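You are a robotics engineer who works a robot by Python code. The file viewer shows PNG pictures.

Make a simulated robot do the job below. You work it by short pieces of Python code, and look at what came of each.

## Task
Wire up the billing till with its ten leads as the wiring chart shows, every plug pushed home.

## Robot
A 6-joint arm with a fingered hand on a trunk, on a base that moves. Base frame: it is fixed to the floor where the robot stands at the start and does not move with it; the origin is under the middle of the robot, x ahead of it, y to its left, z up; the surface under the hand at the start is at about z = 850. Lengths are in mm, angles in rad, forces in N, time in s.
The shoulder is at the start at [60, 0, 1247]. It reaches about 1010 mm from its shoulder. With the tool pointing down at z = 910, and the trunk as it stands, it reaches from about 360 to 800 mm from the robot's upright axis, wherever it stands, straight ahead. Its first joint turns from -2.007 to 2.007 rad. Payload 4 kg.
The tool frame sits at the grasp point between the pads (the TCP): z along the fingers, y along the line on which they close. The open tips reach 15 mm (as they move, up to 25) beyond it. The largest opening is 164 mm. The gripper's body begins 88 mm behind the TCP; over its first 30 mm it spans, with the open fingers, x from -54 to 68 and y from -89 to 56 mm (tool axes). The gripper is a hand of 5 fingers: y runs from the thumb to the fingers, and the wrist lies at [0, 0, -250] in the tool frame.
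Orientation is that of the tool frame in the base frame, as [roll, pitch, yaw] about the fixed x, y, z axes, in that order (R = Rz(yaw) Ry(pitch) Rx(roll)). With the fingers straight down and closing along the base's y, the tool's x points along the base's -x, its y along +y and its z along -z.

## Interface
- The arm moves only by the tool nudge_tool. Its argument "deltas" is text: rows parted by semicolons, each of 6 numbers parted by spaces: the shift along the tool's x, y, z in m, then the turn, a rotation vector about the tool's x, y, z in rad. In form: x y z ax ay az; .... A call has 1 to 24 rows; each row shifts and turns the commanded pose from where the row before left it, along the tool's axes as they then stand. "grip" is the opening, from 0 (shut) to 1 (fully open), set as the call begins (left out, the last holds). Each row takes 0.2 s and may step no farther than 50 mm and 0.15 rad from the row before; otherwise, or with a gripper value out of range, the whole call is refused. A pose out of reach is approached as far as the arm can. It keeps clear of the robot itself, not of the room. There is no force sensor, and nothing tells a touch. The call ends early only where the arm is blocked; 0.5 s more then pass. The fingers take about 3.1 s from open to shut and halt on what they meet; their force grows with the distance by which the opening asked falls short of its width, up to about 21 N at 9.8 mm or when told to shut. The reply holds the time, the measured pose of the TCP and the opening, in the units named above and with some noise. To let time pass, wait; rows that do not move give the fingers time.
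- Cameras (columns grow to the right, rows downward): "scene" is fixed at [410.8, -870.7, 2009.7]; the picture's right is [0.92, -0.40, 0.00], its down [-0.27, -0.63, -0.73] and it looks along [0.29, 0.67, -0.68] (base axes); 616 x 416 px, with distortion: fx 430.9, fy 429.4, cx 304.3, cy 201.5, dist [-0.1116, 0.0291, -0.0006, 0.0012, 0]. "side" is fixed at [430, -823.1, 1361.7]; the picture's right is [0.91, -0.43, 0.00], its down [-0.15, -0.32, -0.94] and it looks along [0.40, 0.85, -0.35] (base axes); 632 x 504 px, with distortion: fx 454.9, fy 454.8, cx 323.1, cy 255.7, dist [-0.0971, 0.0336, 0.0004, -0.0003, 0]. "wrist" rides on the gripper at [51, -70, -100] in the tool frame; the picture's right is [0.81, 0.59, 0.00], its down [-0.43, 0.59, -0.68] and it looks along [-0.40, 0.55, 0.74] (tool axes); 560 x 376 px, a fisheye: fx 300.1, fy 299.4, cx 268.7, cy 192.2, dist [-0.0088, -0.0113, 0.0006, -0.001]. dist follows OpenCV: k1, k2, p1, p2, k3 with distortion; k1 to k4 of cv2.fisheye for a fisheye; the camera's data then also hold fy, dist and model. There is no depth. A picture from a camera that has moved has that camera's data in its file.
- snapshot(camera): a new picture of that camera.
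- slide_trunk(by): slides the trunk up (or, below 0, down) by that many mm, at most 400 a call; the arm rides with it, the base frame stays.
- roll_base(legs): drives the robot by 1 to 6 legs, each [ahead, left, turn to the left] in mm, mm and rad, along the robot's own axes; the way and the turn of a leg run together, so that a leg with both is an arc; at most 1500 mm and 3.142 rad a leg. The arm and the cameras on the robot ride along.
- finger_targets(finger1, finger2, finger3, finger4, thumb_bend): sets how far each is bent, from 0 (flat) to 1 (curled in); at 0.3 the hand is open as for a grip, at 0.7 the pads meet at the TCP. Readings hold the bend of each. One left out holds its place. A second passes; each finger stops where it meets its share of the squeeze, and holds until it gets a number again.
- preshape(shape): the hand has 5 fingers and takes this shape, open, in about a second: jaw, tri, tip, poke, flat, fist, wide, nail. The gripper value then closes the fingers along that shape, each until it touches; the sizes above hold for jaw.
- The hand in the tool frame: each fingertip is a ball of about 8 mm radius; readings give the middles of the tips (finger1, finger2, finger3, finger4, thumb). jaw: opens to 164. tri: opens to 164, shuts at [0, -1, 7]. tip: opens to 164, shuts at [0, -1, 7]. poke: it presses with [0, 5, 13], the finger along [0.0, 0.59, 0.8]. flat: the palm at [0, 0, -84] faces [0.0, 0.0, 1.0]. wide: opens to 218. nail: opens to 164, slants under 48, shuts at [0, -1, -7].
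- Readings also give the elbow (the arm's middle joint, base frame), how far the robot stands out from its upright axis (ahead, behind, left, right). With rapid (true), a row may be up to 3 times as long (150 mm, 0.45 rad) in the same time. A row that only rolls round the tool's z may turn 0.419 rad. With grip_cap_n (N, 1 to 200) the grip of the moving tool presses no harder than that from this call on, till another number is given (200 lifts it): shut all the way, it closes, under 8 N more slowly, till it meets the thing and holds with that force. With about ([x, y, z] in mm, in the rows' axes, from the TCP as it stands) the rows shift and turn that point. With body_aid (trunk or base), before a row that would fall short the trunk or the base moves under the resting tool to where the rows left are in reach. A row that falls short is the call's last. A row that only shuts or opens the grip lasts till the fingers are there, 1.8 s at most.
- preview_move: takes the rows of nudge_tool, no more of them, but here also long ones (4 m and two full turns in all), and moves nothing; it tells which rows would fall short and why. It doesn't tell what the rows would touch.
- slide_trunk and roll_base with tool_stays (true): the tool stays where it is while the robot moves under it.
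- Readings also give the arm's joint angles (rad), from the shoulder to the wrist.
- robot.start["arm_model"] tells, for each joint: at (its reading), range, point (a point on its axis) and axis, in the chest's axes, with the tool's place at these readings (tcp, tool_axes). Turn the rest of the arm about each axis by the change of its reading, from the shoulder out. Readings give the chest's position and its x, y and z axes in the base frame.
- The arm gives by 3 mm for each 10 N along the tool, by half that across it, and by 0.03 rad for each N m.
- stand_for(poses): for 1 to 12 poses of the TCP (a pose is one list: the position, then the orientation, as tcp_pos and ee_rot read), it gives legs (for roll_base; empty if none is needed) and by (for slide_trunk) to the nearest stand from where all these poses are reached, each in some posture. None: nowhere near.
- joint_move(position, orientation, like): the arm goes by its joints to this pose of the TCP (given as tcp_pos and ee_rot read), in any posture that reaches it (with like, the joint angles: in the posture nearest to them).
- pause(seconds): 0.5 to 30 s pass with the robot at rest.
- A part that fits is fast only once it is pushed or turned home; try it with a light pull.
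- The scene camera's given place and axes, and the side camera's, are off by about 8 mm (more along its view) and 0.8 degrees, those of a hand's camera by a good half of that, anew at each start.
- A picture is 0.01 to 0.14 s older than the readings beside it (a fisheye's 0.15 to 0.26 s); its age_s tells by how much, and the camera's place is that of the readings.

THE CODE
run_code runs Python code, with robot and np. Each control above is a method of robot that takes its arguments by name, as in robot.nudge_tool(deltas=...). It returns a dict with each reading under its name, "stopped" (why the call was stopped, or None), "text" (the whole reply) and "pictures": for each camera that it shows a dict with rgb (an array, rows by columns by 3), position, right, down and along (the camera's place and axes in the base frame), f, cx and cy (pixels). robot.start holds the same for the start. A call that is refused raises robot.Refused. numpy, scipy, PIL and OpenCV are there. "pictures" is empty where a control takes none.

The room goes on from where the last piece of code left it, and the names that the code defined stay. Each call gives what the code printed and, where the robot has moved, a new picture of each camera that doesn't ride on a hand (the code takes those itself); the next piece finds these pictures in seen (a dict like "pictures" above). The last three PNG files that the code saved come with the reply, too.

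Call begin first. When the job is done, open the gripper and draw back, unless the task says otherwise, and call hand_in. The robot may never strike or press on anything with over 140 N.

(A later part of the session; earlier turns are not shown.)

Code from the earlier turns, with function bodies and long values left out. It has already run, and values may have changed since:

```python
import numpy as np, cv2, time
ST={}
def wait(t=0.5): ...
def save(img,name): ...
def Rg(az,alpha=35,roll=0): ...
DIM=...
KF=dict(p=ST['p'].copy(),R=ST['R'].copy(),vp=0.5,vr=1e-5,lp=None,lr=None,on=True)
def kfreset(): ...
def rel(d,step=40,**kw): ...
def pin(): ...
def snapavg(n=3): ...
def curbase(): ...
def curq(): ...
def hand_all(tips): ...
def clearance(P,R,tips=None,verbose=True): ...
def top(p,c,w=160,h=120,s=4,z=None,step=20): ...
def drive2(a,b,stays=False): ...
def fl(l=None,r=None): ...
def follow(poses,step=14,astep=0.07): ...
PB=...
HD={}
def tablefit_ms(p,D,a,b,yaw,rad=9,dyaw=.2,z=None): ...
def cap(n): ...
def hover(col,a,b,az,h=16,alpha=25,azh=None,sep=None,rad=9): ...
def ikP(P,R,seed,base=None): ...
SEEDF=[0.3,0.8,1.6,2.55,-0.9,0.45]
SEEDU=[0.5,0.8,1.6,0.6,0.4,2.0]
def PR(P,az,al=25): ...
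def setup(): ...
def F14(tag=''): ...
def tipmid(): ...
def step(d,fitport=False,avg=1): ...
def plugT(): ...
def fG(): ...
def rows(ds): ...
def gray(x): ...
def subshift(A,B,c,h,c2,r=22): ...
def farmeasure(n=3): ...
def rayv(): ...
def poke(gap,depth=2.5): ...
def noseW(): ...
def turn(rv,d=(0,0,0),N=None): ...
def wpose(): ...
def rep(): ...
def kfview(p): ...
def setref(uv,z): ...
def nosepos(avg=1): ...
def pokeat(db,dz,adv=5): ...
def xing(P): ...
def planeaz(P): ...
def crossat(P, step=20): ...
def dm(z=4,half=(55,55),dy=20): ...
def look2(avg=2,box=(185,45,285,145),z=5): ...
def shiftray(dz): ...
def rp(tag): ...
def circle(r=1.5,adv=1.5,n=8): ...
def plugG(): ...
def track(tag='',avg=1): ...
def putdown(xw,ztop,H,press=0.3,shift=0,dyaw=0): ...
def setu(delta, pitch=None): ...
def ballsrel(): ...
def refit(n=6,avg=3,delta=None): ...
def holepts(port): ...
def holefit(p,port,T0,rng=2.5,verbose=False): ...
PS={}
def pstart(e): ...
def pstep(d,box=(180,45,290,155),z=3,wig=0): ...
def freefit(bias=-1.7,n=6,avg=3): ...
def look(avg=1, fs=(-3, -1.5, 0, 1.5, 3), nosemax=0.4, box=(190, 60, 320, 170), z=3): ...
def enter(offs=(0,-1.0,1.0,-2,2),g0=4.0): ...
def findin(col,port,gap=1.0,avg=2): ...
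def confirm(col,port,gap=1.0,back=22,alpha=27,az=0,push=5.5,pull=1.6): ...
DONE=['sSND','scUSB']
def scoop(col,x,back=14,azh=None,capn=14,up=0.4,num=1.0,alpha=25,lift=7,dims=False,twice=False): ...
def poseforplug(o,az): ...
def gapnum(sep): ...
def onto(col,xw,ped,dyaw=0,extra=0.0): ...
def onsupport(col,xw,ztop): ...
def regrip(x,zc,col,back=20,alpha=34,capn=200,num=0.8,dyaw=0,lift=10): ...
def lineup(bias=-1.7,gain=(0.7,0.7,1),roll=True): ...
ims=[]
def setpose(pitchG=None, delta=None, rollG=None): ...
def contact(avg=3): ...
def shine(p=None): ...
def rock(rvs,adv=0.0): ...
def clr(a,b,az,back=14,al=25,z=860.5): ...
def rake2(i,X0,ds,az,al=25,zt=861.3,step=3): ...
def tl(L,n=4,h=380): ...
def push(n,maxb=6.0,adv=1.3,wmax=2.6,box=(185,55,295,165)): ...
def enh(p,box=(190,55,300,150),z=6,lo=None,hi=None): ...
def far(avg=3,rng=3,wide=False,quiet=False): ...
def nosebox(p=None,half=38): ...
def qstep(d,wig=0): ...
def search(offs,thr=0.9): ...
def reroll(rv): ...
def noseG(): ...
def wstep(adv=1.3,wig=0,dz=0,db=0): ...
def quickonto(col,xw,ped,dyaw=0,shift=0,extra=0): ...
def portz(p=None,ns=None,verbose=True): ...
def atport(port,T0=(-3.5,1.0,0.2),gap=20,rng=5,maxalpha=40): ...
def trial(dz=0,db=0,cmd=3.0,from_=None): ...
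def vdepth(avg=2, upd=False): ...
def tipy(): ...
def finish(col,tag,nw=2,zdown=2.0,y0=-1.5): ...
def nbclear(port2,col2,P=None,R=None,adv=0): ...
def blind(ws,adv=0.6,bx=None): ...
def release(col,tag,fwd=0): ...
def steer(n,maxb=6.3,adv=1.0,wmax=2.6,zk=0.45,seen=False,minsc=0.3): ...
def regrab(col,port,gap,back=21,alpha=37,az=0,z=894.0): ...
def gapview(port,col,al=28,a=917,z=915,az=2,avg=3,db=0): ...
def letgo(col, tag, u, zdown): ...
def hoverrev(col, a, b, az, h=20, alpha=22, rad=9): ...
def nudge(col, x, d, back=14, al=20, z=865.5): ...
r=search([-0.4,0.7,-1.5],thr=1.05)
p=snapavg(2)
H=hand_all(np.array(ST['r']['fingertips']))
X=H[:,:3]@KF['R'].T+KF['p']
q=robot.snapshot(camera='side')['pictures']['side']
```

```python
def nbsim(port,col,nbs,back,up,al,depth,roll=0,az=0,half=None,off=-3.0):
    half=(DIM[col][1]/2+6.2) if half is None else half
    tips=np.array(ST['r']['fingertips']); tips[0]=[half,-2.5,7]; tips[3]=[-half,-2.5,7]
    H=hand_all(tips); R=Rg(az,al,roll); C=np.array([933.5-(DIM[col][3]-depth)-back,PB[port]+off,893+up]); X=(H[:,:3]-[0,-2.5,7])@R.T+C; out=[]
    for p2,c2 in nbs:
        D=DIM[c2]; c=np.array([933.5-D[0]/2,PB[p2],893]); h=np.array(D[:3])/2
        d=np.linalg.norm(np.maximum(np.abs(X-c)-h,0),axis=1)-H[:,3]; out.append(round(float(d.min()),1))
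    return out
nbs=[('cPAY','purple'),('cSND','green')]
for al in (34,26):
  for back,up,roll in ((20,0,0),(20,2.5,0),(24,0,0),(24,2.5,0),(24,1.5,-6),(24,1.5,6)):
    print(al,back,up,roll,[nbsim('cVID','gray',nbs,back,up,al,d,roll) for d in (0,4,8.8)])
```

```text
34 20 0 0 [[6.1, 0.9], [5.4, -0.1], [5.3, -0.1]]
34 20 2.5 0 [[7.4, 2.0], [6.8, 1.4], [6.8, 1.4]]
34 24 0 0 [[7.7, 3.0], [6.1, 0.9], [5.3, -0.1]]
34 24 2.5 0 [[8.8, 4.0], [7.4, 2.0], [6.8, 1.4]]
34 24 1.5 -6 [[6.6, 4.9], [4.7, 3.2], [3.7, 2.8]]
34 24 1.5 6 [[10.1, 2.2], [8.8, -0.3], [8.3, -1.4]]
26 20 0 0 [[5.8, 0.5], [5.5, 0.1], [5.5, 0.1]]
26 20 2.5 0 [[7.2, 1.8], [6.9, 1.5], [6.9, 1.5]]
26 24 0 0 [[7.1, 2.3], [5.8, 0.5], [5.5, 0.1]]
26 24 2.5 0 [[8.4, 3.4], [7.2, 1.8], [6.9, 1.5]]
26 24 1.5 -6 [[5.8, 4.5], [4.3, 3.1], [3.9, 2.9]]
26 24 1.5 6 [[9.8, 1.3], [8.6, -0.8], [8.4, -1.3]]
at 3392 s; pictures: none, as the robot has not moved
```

```python
KF['on']=True; rel([-25,0,8],step=8); wait(); kfreset(); look(); setpose(9,0,0)
follow([PR([830,-150,920],30,33),PR([785,-85,905],75,34),PR([772,-68,890],90,34)],step=14); wait(); track('over')
p=kfview(HD['p']); x,im,sc=tablefit_ms(p,DIM['yellow'],774,-53.6,np.radians(-98.5),4); print(x[:2],np.degrees(x[2]),sc)
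xr=np.array([x[0]-26.8*np.cos(x[2]),x[1]-26.8*np.sin(x[2]),x[2]+np.pi]); L=[im]
ims.clear(); xs,zc,im2=quickonto('gray',xr,'yellow',shift=0); save(tl(L+ims+[im2]),'a.png')
```

```text
set (array([17.55,  1.27, -5.47]), array([-0. ,  9. , -7.6])) balls [-20.3  -2.7   0. ]
over (array([17.73,  1.39, -5.5 ]), array([ 0.3,  9. , -5.5])) sc 0.51
[773.32 -55.01] -96.98285113239206 0.3661406806876256
open t3404.1 [-21.7  -7.7   7.5] [21.7 -7.2  7.8] 0.62 0.63
on support [778.7 -27.6] 81.0 sc 0.33 | free [778.3 -27.4 867.1] [-4.4  2.3 80.8] zc 867.8 nominal 868.5 sc 0.34
at 3405 s; pictures: scene, side, a.png
```

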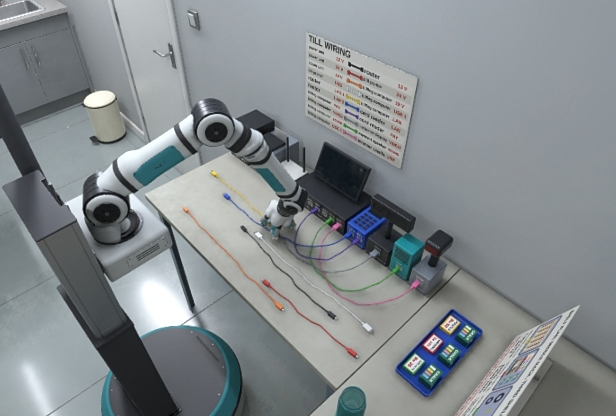

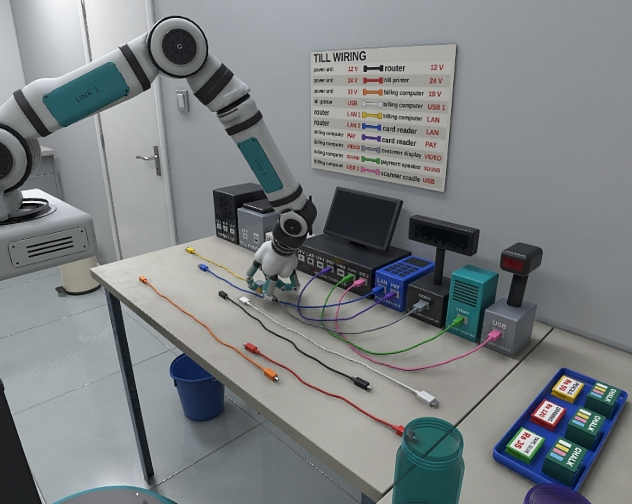

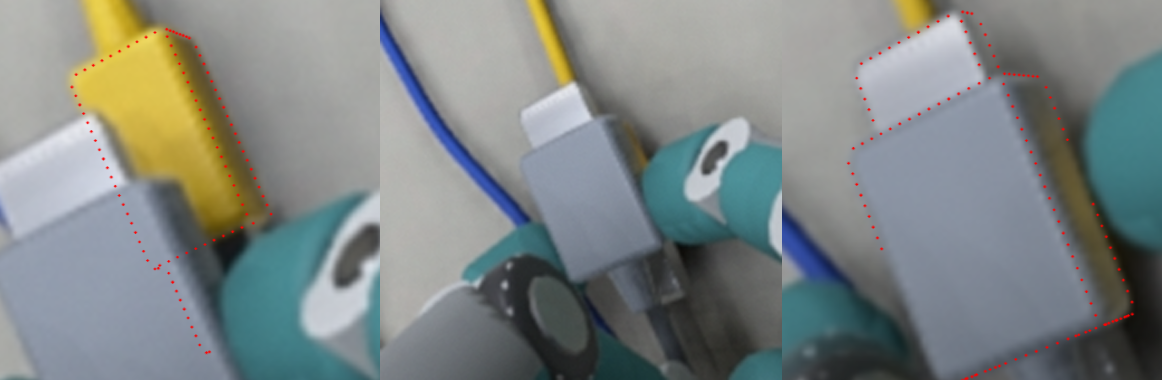

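```python
im=regrip(np.array([778.5,-27.5,np.radians(81)]),869.8,'gray',back=24.3,alpha=30,dyaw=-2)
fr=fG(); pitch=0.5*(fr[1][1]+7.5); setpose(pitch,1.8,0); P0=pin(); ims.clear()
follow([PR([P0[0],P0[1]-3,905],80,30),PR([810,-130,922],35,31),PR([848,-172,910],4,32)],step=14); wait(); track('carried')
ZOFF=-1.9; e=atport('cVID'); T=portz(); print(nbclear('cPAY','purple',adv=20),nbclear('cSND','green',adv=20))
save(im,'b.png'); save(tl([ims[-1],HD['im']]),'a.png')
```

```text
down t3406.9 [-21.7  -7.7   7.5] [21.7 -7.2  7.8] 0.62 0.63
light t3409.9 [-17.7  -5.8   8.5] [19.5 -5.8  7.9] 0.64 0.64
sq t3412.6 [-16.5  -3.2   7.2] [17.2 -3.5  6.5] 0.66 0.65
lift t3416.5 [-15.1  -2.    6.9] [17.2 -3.1  7.3] 0.66 0.65
(array([22.39,  2.57, -8.94]), array([-2.7,  8.9,  0.2])) balls [-24.9  -3.7   2.9] sc 0.36
set (array([22.21,  2.04, -7.31]), array([-0. ,  8.2,  0.3])) balls [-24.5  -3.    1.8]
carried (array([22.22,  2.29, -7.31]), array([0.1, 8.2, 0.9])) sc 0.42
clear at home 16.7 [0.41 0.85 1.85 2.08 0.22 0.74]
far: nose-port [-18.82  -0.58   0.19] T [-4.1  2.  -1.9] hole 0.37 edge-hole [-0.  -0.3] rpy [-0.  -0.   0.3] sc 0.28
port free z [[-3.8, 2.1, -2.4], [-3.9, 2.1, -2.4], [-3.9, 2.0, -2.3]]
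(np.float64(9.0), 3) (np.float64(3.4), 0)
at 3425 s; pictures: scene, side, b.png, a.png
```

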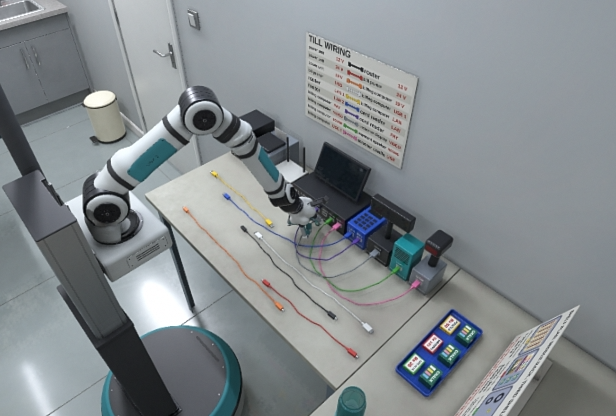

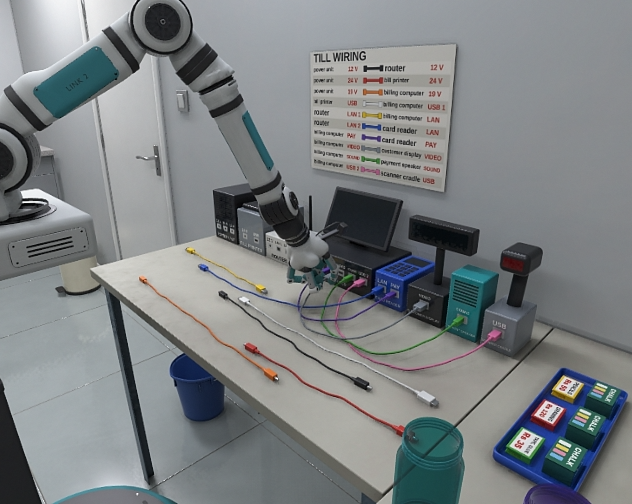

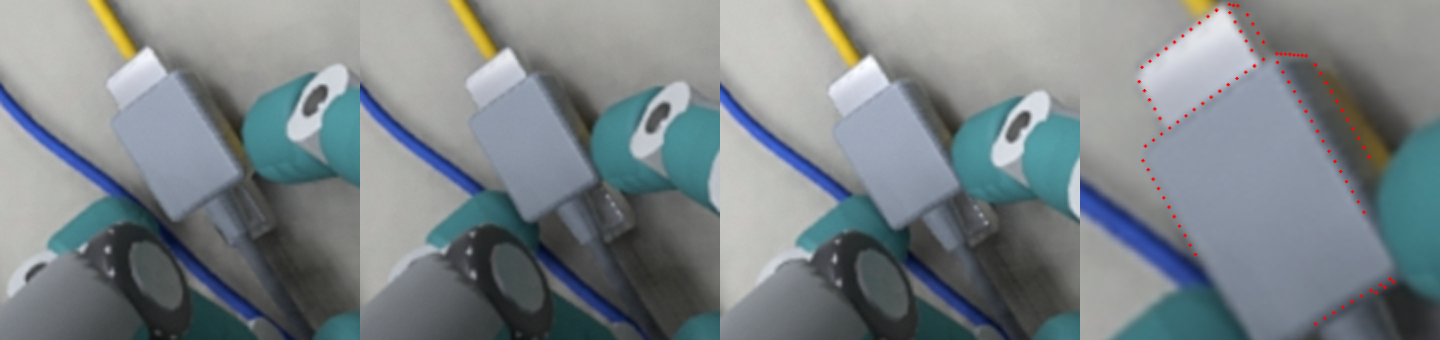

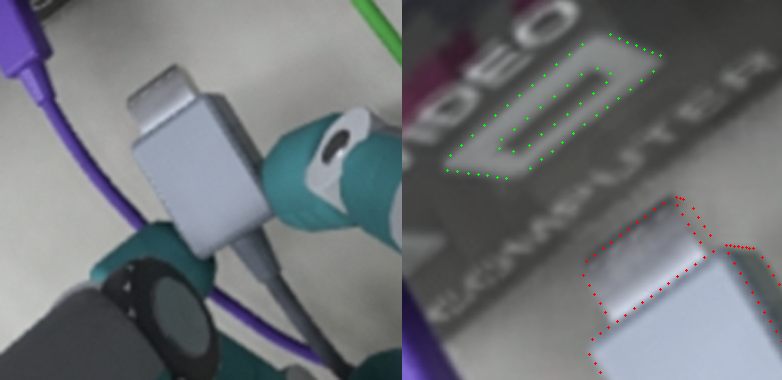

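```python
ZOFF=-2.1; ims.clear(); e=far(); r=search([0.5,-0.6,1.6],thr=1.1); print(r); F14(); save(tl(ims),'a.png')
```

```text
far: nose-port [-18.71  -0.77   0.39] T [-4.2  2.1 -2.1] hole 0.43 edge-hole [ 0.3 -0.2] rpy [-0.  -0.   0.1] sc 0.27
trial dz 0.5 db 0.0 | berr [0.2  0.88] back -0.02 1.43 9.00 nose left -0.17 -0.17 sc 0.34
trial dz -0.6 db 0.0 | berr [-0.17 -0.29] back 1.10 0.38 0.93 nose left -0.41 -0.23 sc 0.38
(-0.6, 0)
 t3443.3 [-14.7  -1.6   7.3] [16.9 -0.3  7.3] 0.66 0.66
at 3443 s; pictures: scene, side, a.png
```

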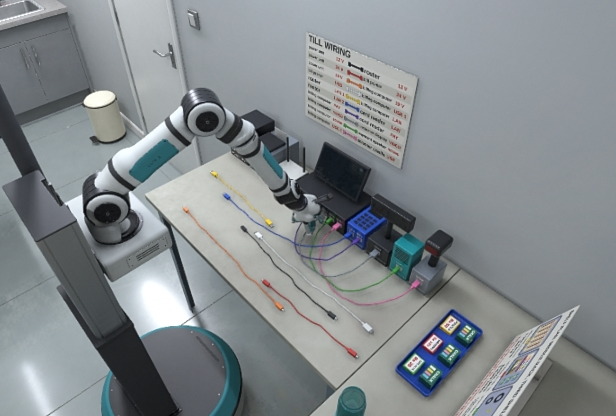

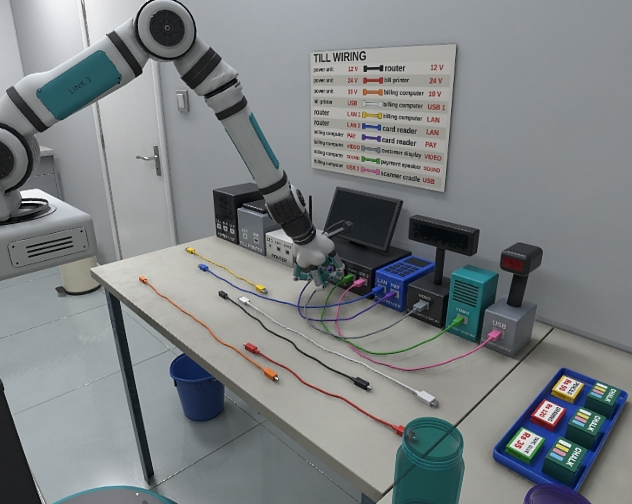

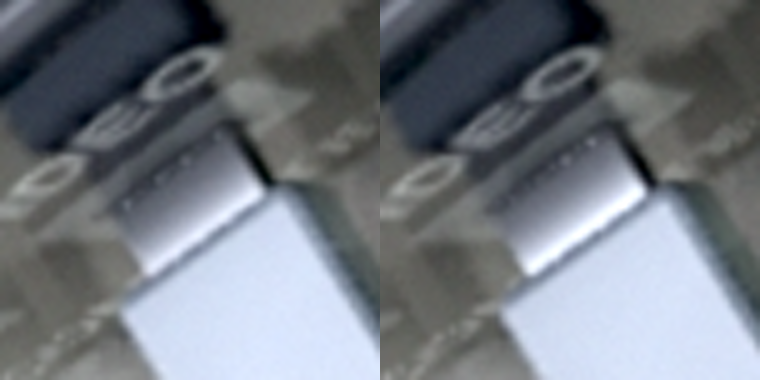

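```python
ims.clear(); steer(4,maxb=4.2,adv=1.1,minsc=0.15,wmax=1.8); save(tl(ims),'a.png')
```

```text
cmd 4.1 back 1.82 dep 1.28 noseL 1.86 yaw 0.6 sc 0.26
cmd 5.2 back 2.07 dep 1.99 noseL 2.17 yaw 1.0 sc 0.28
cmd 6.3 back 2.73 dep 2.07 noseL 1.80 yaw 0.5 sc 0.30
cmd 7.4 back 2.87 dep 2.95 noseL 1.80 yaw 0.5 sc 0.27
 t3455.7 [-14.6  -0.4   6.7] [17.1 -0.4  7.4] 0.67 0.66
at 3456 s; pictures: scene, side, a.png
```

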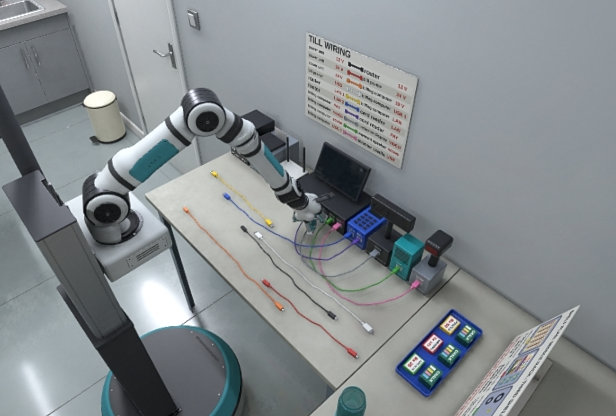

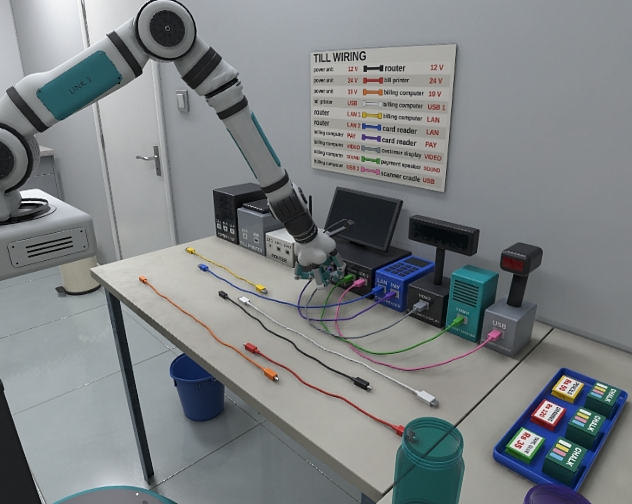

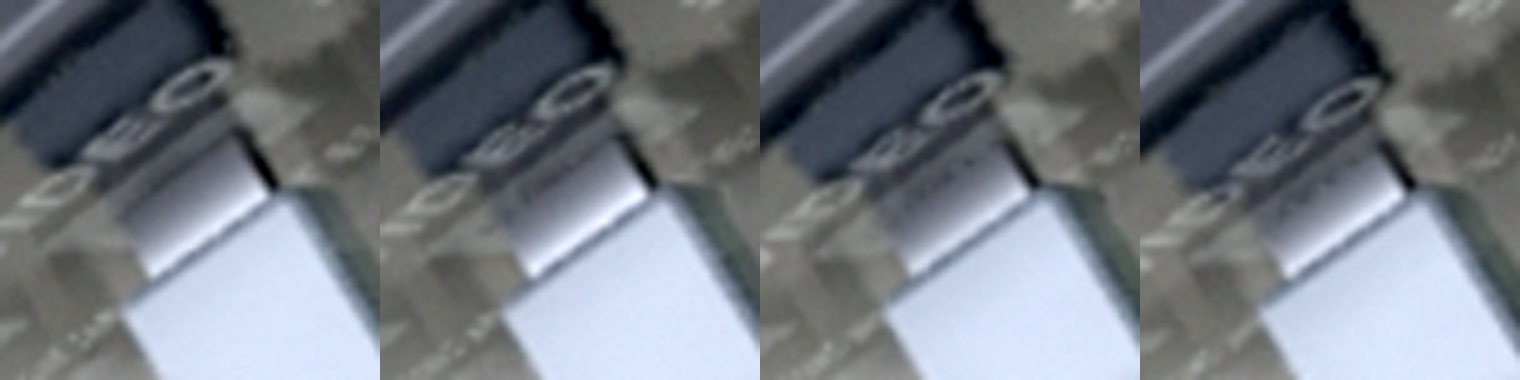

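```python
ims.clear(); steer(8,maxb=6.8,adv=1.2,minsc=0.15,wmax=2.5); save(tl(ims,4,330),'a.png')
```

```text
cmd 8.6 back 3.54 dep 3.11 noseL 2.40 yaw 1.1 sc 0.26
cmd 9.8 back 3.77 dep 3.96 noseL 2.19 yaw 0.8 sc 0.25
cmd 11.0 back 4.49 dep 4.04 noseL 2.34 yaw 0.8 sc 0.31
cmd 12.2 back 4.88 dep 4.64 noseL 0.94 yaw -1.1 sc 0.25
cmd 13.4 back 5.42 dep 5.00 noseL 1.37 yaw -1.1 sc 0.24
cmd 14.6 back 5.80 dep 5.61 noseL 1.77 yaw -0.5 sc 0.27
cmd 15.8 back 6.93 dep 5.06 noseL 1.91 yaw 2.2 sc 0.17
 t3478.1 [-16.2   2.5   6.5] [16.2  2.   6.1] 0.67 0.67
at 3478 s; pictures: scene, side, a.png
```

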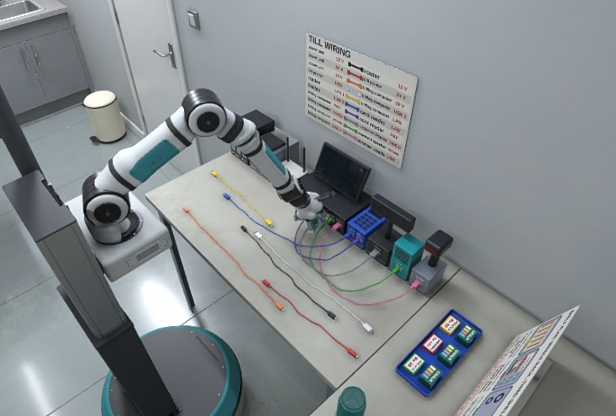

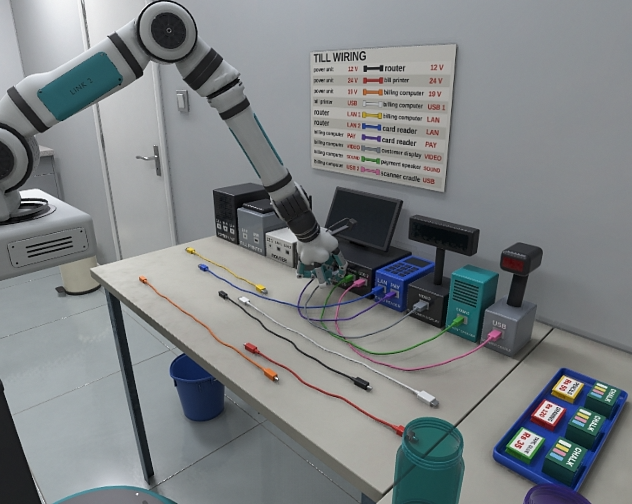

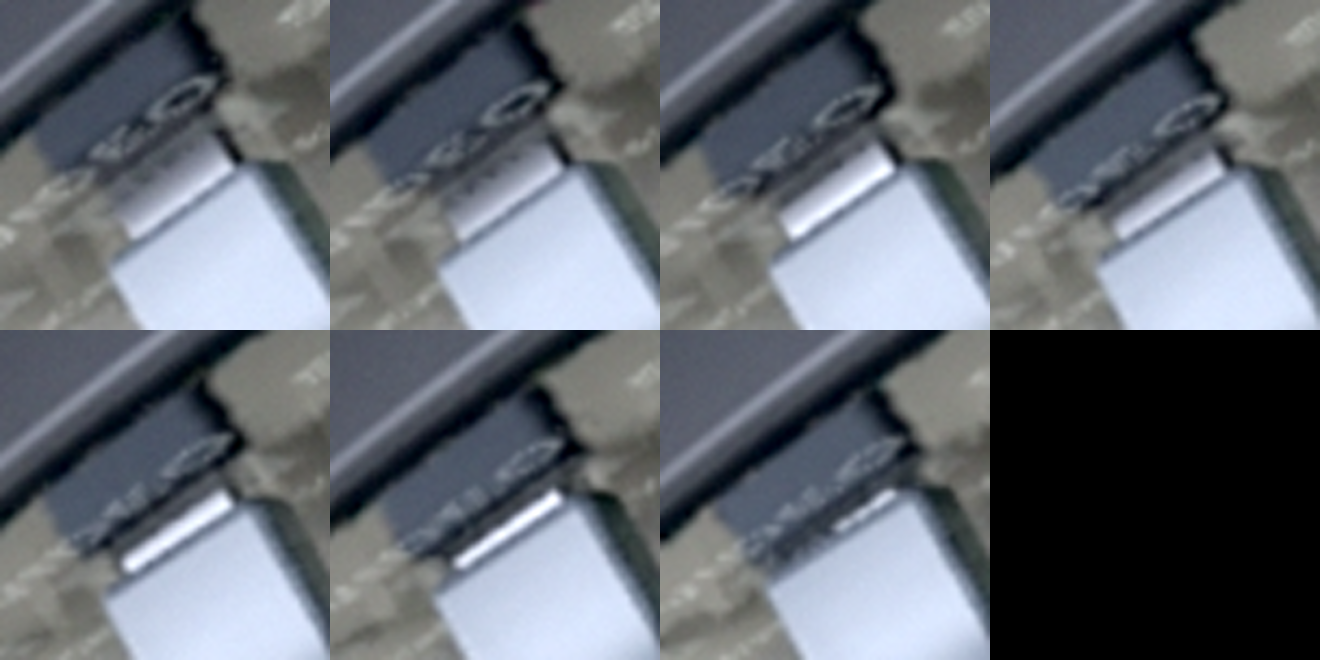

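```python
def release(col,tag,fwd=0,extra=18.5):
    if fwd: rel([fwd,0,0])
    cap(14); v=gapnum(DIM[col][1]+extra); fl(v,v); wait(1); F14('open'); rel([-2,0,9],step=3); rel([-22,0,14],step=8); KF['on']=True; wait(); kfreset(); p=snapavg(2)
    if tag not in DONE: DONE.append(tag)
    print(DONE); return enh(p,box=(160,10,300,150),z=3)
bx=(190,70,280,160); L=blind((2.5,2.5,2.5,2.4,2.0),0.6,bx); save(tl(L,5,300),'a.png')
```

```text
t3494.4 [-15.4   1.7   7.6] [17.1  3.   6.9] 0.67 0.66
at 3494 s; pictures: scene, side, a.png
```

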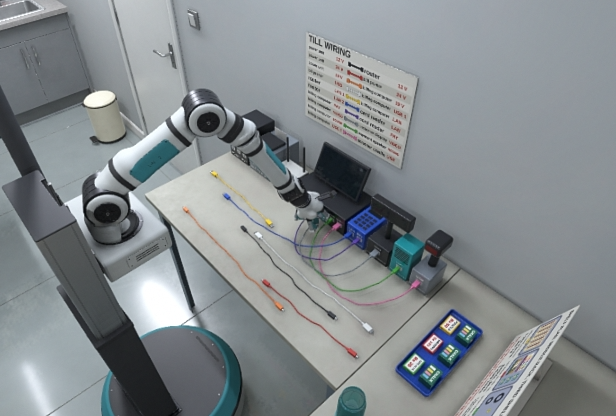

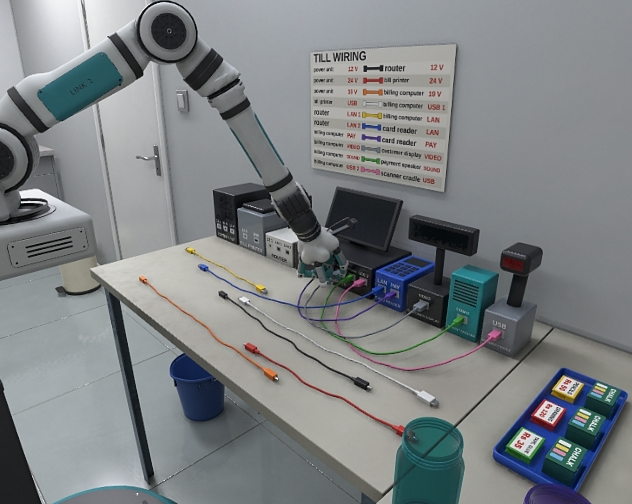

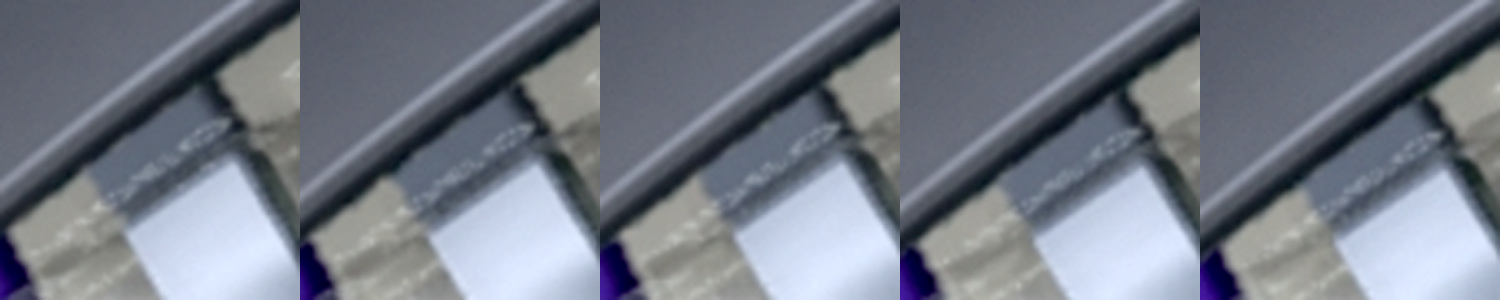

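```python
L=[letgo('gray','cVID',7.5,2.3)]; L+=[gapview('cVID','gray'),gapview('cSND','green'),gapview('cPAY','purple')]; save(tl(L),'a.png'); rel([-45,0,25],step=12)
```

```text
tipy -2.6
open t3498.9 [-17.8  -3.2   7.2] [18.7 -2.8  7. ] 0.65 0.65
['sSND', 'scUSB', 'purpleR', 'cUSB2', 'cPAY', 'cSND', 'crLAN', 'dVID', 'cVID']
cVID k -0.08 clear 10; cSND k -0.09 clear 10; cPAY k -0.09 clear 10;
at 3513 s; pictures: scene, side, a.png
```

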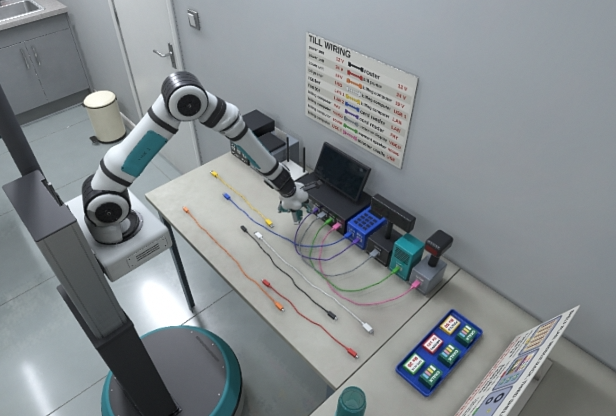

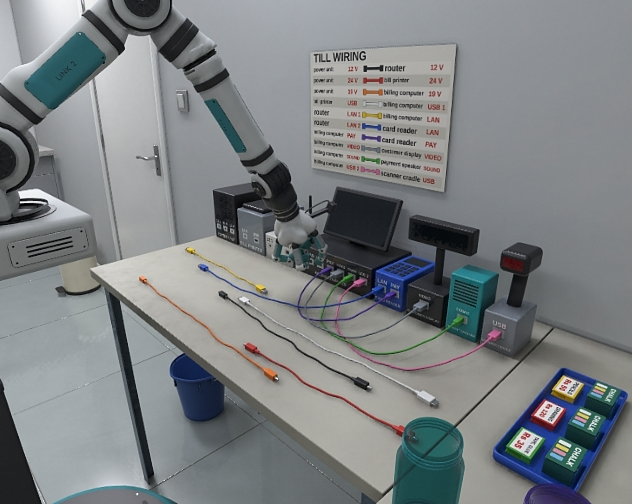

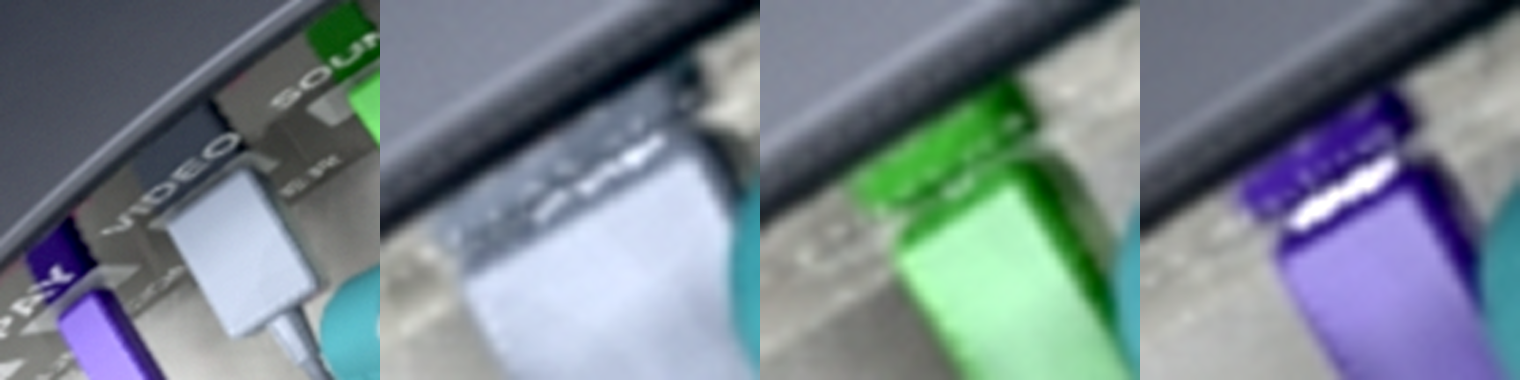

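```python
def qq(P,az,al,a,b):
    B=np.r_[a,b,curbase()[2:]]; best=None
    for s in (SEEDU,SEEDF):
        q=ikP(P,Rg(az,al,0),s,base=B)
        if q is not None and abs(q[3])<2.8 and abs(q[5])<2.97: best=q; break
    return None if best is None else best.round(2).tolist()
for a,b in ((215,160),(250,175),(270,178)):
    print(a,b)
    for nm,P,az,al in (('blueL',[742,183,861],90,27),('roL2',[912,38,896],0,30),('yelL',[786,341,861],90,27),('roL1',[912,78,896],0,30),('yelR',[777,-35,861],-98,27),('cLAN',[912,-60,896],0,30)):
        print('  ',nm,qq(P,az,al,a,b))
for port in ('roL2','roL1','ro12','prUSB','pr24','pu19','pu24','pu12','cLAN','c19'):
    print(port,[round(float(clearance([921,PB[port],897],Rg(0,al,0),verbose=False)),1) for al in (28,32,36,40)],end='; ')
```

```text
215 160
   blueL [0.24, 0.88, 1.89, 0.83, 0.64, 0.62]
   roL2 [0.27, 0.87, 1.78, 1.73, 0.12, 1.2]
   yelL [-0.09, 0.93, 1.76, 0.93, 0.6, 0.86]
   roL1 [0.19, 0.86, 1.81, 2.05, 0.09, 0.95]
   yelR [0.18, 0.95, 1.73, 2.29, -0.65, 2.3]
   cLAN [0.44, 0.92, 1.66, 1.23, 0.21, 1.55]
250 175
   blueL [0.29, 0.85, 1.99, 0.86, 0.61, 0.52]
   roL2 [0.31, 0.83, 1.88, 2.06, 0.16, 0.83]
   yelL [-0.06, 0.88, 1.89, 1.01, 0.56, 0.74]
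   roL1 [0.24, 0.82, 1.91, 2.36, 0.14, 0.6]
   yelR [0.22, 0.9, 1.84, 2.19, -0.59, 2.38]
   cLAN [0.49, 0.88, 1.76, 1.45, 0.23, 1.28]
270 178
   blueL [0.3, 0.83, 2.05, 0.89, 0.59, 0.47]
   roL2 [0.33, 0.8, 1.94, 2.2, 0.18, 0.67]
   yelL [-0.06, 0.86, 1.96, 1.07, 0.54, 0.67]
   roL1 [0.25, 0.79, 1.98, 2.48, 0.18, 0.46]
   yelR [0.23, 0.88, 1.91, 2.13, -0.57, 2.43]
   cLAN [0.52, 0.86, 1.82, 1.58, 0.23, 1.13]
roL2 [6.6, 6.6, 6.6, 6.5]; roL1 [6.6, 6.6, 6.6, 6.5]; ro12 [6.6, 6.6, 6.6, 6.5]; prUSB [6.6, 6.6, 6.6, 6.5]; pr24 [6.6, 6.6, 6.6, 6.5]; pu19 [6.6, 6.6, 6.6, 6.5]; pu24 [-6.2, 1.0, 6.6, 6.5]; pu12 [-6.2, 1.0, 6.6, 6.5]; cLAN [6.6, 6.6, 6.6, 6.5]; c19 [6.6, 6.6, 6.6, 6.5];
at 3513 s; pictures: none, as the robot has not moved
```

```python
follow([PR([790,-90,960],25,26),PR([720,-10,950],60,26)]); drive2(265,175)
follow([PR([745,170,915],88,26)]); pb,xb,imb=hover('blue',742,202,90,alpha=26); save(tl([imb,top(kfview(pb),[745,190],110,90,4)]),'a.png'); print(curq())
```

```text
t 3518.8 p [767.14 152.82 953.  ] z [ 0.22  0.38 -0.9 ] y [-0.45 -0.78 -0.44] q [0.335, 0.539, 0.0, 2.215, 1.042, 0.518, 0.836] base [265.75 177.58   0.04] chest 1255.3
gap 0.651 [  6.  -16.5   6.8   6.3  17.    6.2]
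plug [744.43 201.88] 87.97243654341065 score 0.58
[0.31 0.78 2.05 0.83 0.61 0.53]
at 3525 s; pictures: scene, side, a.png
```

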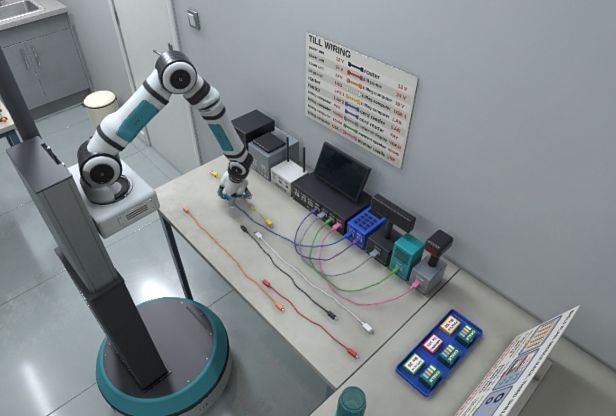

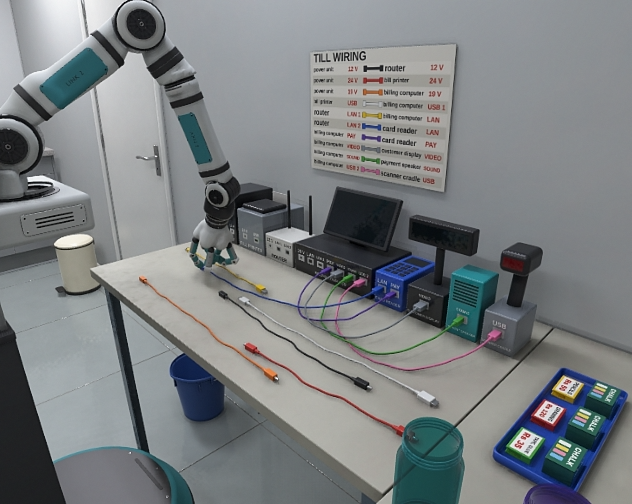

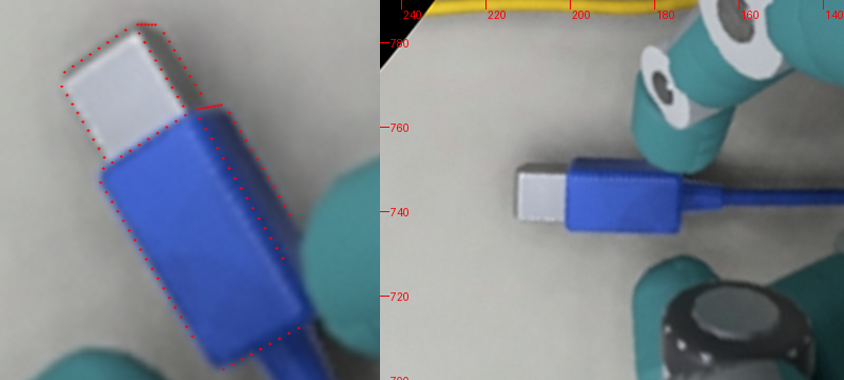

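```python
rel([0,0,45],step=15); follow([PR([790,60,935],20,24)]); crossat([800,20,935]); follow([PR([785,-20,905],-92,26)])
py,xy,imy=hover('yellow',774,-54.5,-97.5,alpha=26,sep=34); save(tl([imy,top(kfview(py),[775,-45],110,90,4)]),'a.png'); print(curq())
```

```text
cross at [800  20 935] az -18.2 alpha 21.4
[ 0.3   0.55  2.21  1.77 -0.11  1.64]
gap 0.654 [  6.3 -17.3   7.4   6.   17.3   7.1]
plug [775.78 -51.9 ] -97.91280305516099 score 0.51
[ 0.23  0.82  1.95  2.17 -0.56  2.39]
at 3543 s; pictures: scene, side, a.png
```

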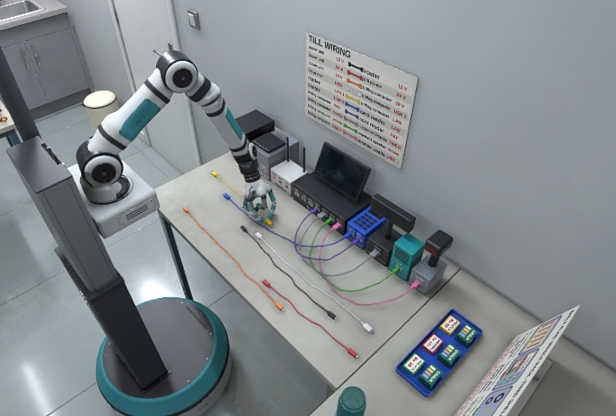

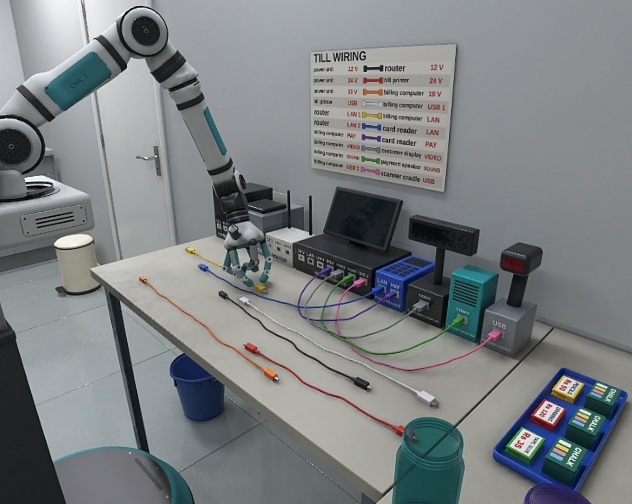

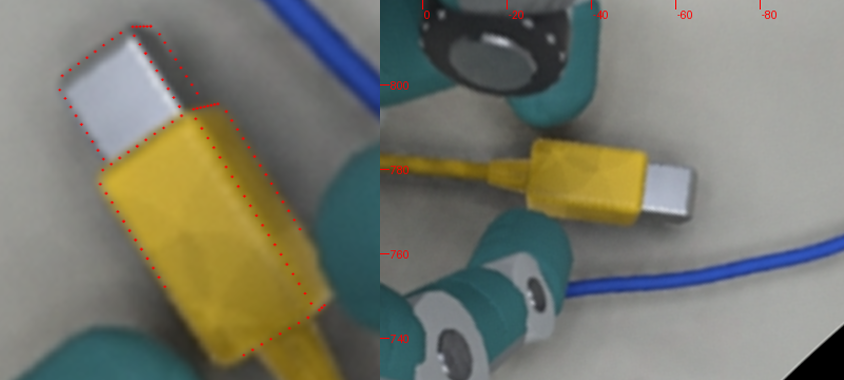

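```python
ims.clear(); im1=scoop('yellow',xy,back=20,capn=200,num=0.8,twice=True,alpha=27,lift=10,up=0.2)
assert HD['score']>0.2
setpose(5,2.9,0); P0=pin()
follow([PR([P0[0],P0[1],905],-94,27),PR([800,-40,925],-50,25)],step=14); crossat([815,-45,925]); track('crossed')
follow([PR([850,-58,912],0,30)]); ZOFF=-2.0; e=atport('cLAN'); T=portz(); ZOFF=round(0.5*(T[2]-2.0),1)-0.2; L=[im1,HD['im']]
ims.clear(); e=far(); r=search([0,-1.1,1.1],thr=1.05); print(r); save(tl(L+ims,5,300),'a.png')
```

```text
touch at 860.0 read 860.3 [ 0.   0.   0.   0.3  0.1 -1.5]
[  5.9 -17.4   7.3   5.8  16.8   8.2]
front centre rel pinch (f,l,u) [19.16 -1.29 -3.55] roll,pitch(down+),yaw [-0.18  2.13 -0.13]
light t3554.0 [-14.8  -4.8   7.9] [14.4 -4.8  7.3] 0.66 0.66
curl t3556.2 [-12.1  -3.2   7.3] [12.9 -2.7  6.9] 0.67 0.67
lift t3560.1 [-12.6  -2.    6.9] [13.5 -1.7  5.8] 0.68 0.68
(array([16.03,  0.77, -5.31]), array([ 0.1,  5.3, -1.3])) balls [-19.   -1.7   1.9] sc 0.51
set (array([16.11,  1.08, -6.2 ]), array([-0. ,  5. , -1.8])) balls [-19.1  -2.1   2.9]
cross at [815 -45 925] az -24.3 alpha 23.0
[0.52 0.64 2.11 1.47 0.12 1.4 ]
crossed (array([16.38,  1.05, -6.23]), array([-0.1,  5. , -2. ])) sc 0.53
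clear at home 11.8 [0.55 0.82 1.88 1.64 0.26 1.  ]
far: nose-port [-19.91  -1.99  -0.34] T [-3.6  3.  -2. ] hole 0.31 edge-hole [ 0.1 -0.6] rpy [ 0.1  0.  -0.2] sc 0.53
port free z [[-4.0, 2.6, -1.0], [-4.0, 2.6, -1.0], [-4.0, 2.6, -1.0]]
far: nose-port [-19.8   -1.88  -0.64] T [-3.7  2.9 -1.7] hole 0.31 edge-hole [ 0.1 -0.5] rpy [ 0.1  0.  -0.2] sc 0.54
trial dz 0.0 db 0.0 | berr [ 0.37 -0.28] back 0.44 1.87 9.00 nose left 0.14 0.14 sc 0.53
trial dz -1.1 db 0.0 | berr [1.12 0.11] back 0.02 0.58 1.36 nose left -0.61 -0.85 sc 0.51
trial dz 1.1 db 0.0 | berr [-0.58 -0.26] back -0.02 0.27 0.77 nose left -0.81 -1.20 sc 0.52
(1.1, 0)
at 3600 s; pictures: scene, side, a.png
```

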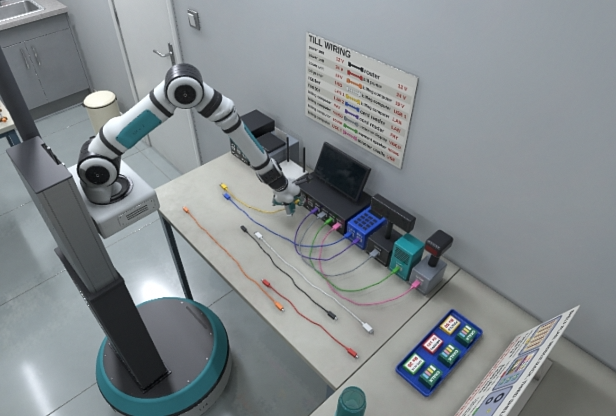

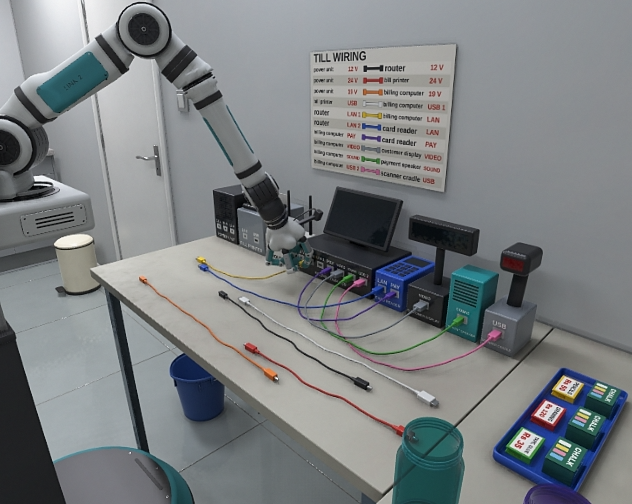

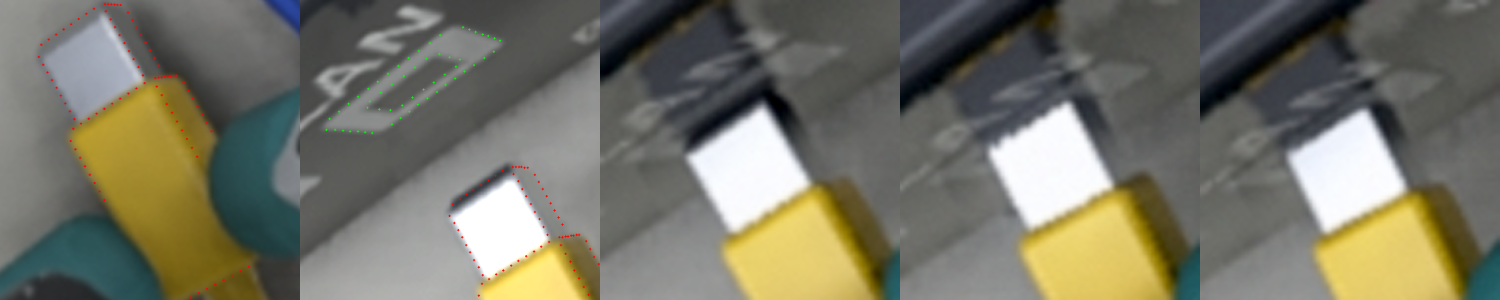

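```python
ims.clear(); steer(16,maxb=7.0,adv=1.25,minsc=0.25); save(tl(ims[-10:],5,300),'a.png')
```

```text
cmd 4.2 back 1.40 dep 2.08 noseL -0.34 yaw -4.3 sc 0.45
cmd 5.5 back 1.54 dep 3.11 noseL -0.96 yaw -5.1 sc 0.52
cmd 6.8 back 1.68 dep 4.15 noseL -0.26 yaw -4.0 sc 0.50
cmd 8.0 back 1.85 dep 5.13 noseL -1.24 yaw -5.5 sc 0.46
cmd 9.2 back 2.39 dep 5.55 noseL -0.48 yaw -4.4 sc 0.49
cmd 10.5 back 2.49 dep 6.64 noseL -0.93 yaw -5.5 sc 0.49
cmd 11.8 back 3.07 dep 6.99 noseL -1.20 yaw -5.8 sc 0.45
cmd 13.0 back 3.94 dep 6.89 noseL -1.22 yaw -6.3 sc 0.42
cmd 14.2 back 4.28 dep 7.62 noseL -1.23 yaw -5.8 sc 0.36
cmd 15.5 back 4.59 dep 8.39 noseL -1.33 yaw -6.5 sc 0.40
cmd 16.8 back 4.98 dep 9.03 noseL -0.84 yaw -5.7 sc 0.34
cmd 18.0 back 5.34 dep 9.72 noseL -1.71 yaw -7.6 sc 0.31
cmd 19.2 back 1.37 dep 17.13 noseL -0.25 yaw -2.9 sc 0.32
tracker jump
 t3641.0 [-13.    1.1   6.4] [11.9  1.6  5.2] 0.68 0.69
at 3641 s; pictures: scene, side, a.png
```

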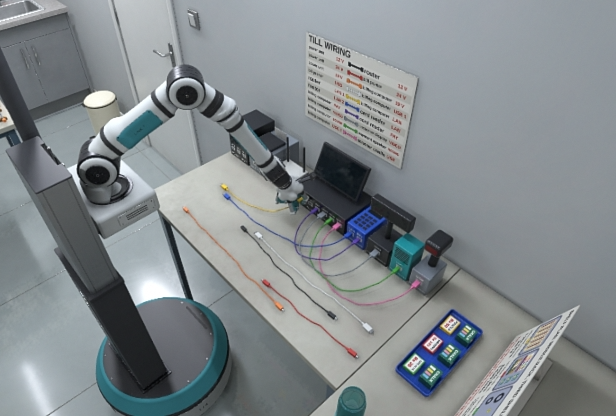

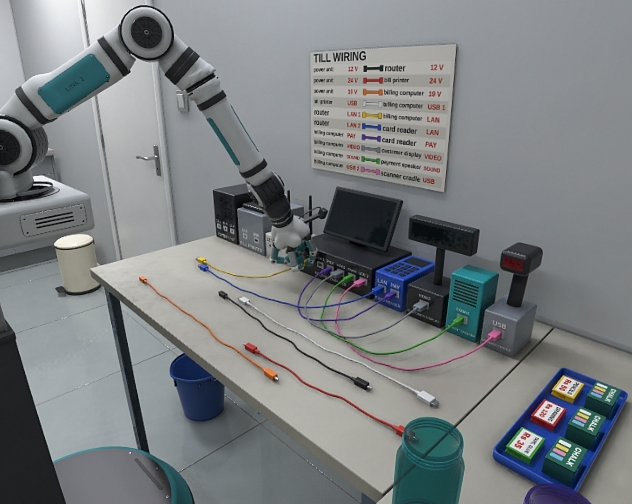

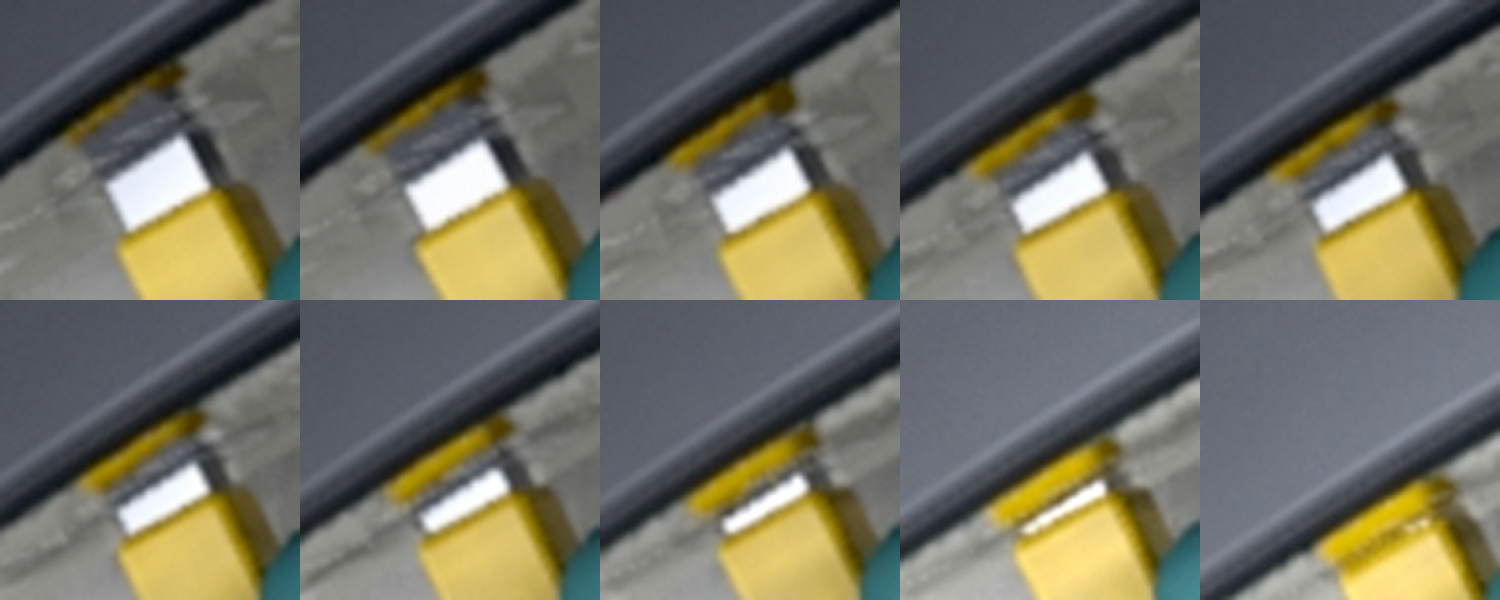

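```python
bx=(200,85,280,165); L=blind((2.6,2.4,2.0),0.6,bx)[-1:]; rel([-8,0,-2.2],step=2); wait(); print(tipy()); L.append(enh(snapavg(2),box=bx,z=5))
circle(1.5,0); wait(); L.append(enh(snapavg(2),box=bx,z=5))
for k in range(5):
    circle(1.0,-1.3); wait(); print(k,round(tipy(),1),end='; '); L.append(enh(snapavg(2),box=bx,z=5))
save(tl(L,4,380),'a.png')
```

```text
t3650.7 [-12.3   1.4   5.8] [13.   2.8  4.6] 0.69 0.69
-2.55
0 -3.0; 1 -4.2; 2 -4.4; 3 -4.7; 4 -5.2;
at 3672 s; pictures: scene, side, a.png
```

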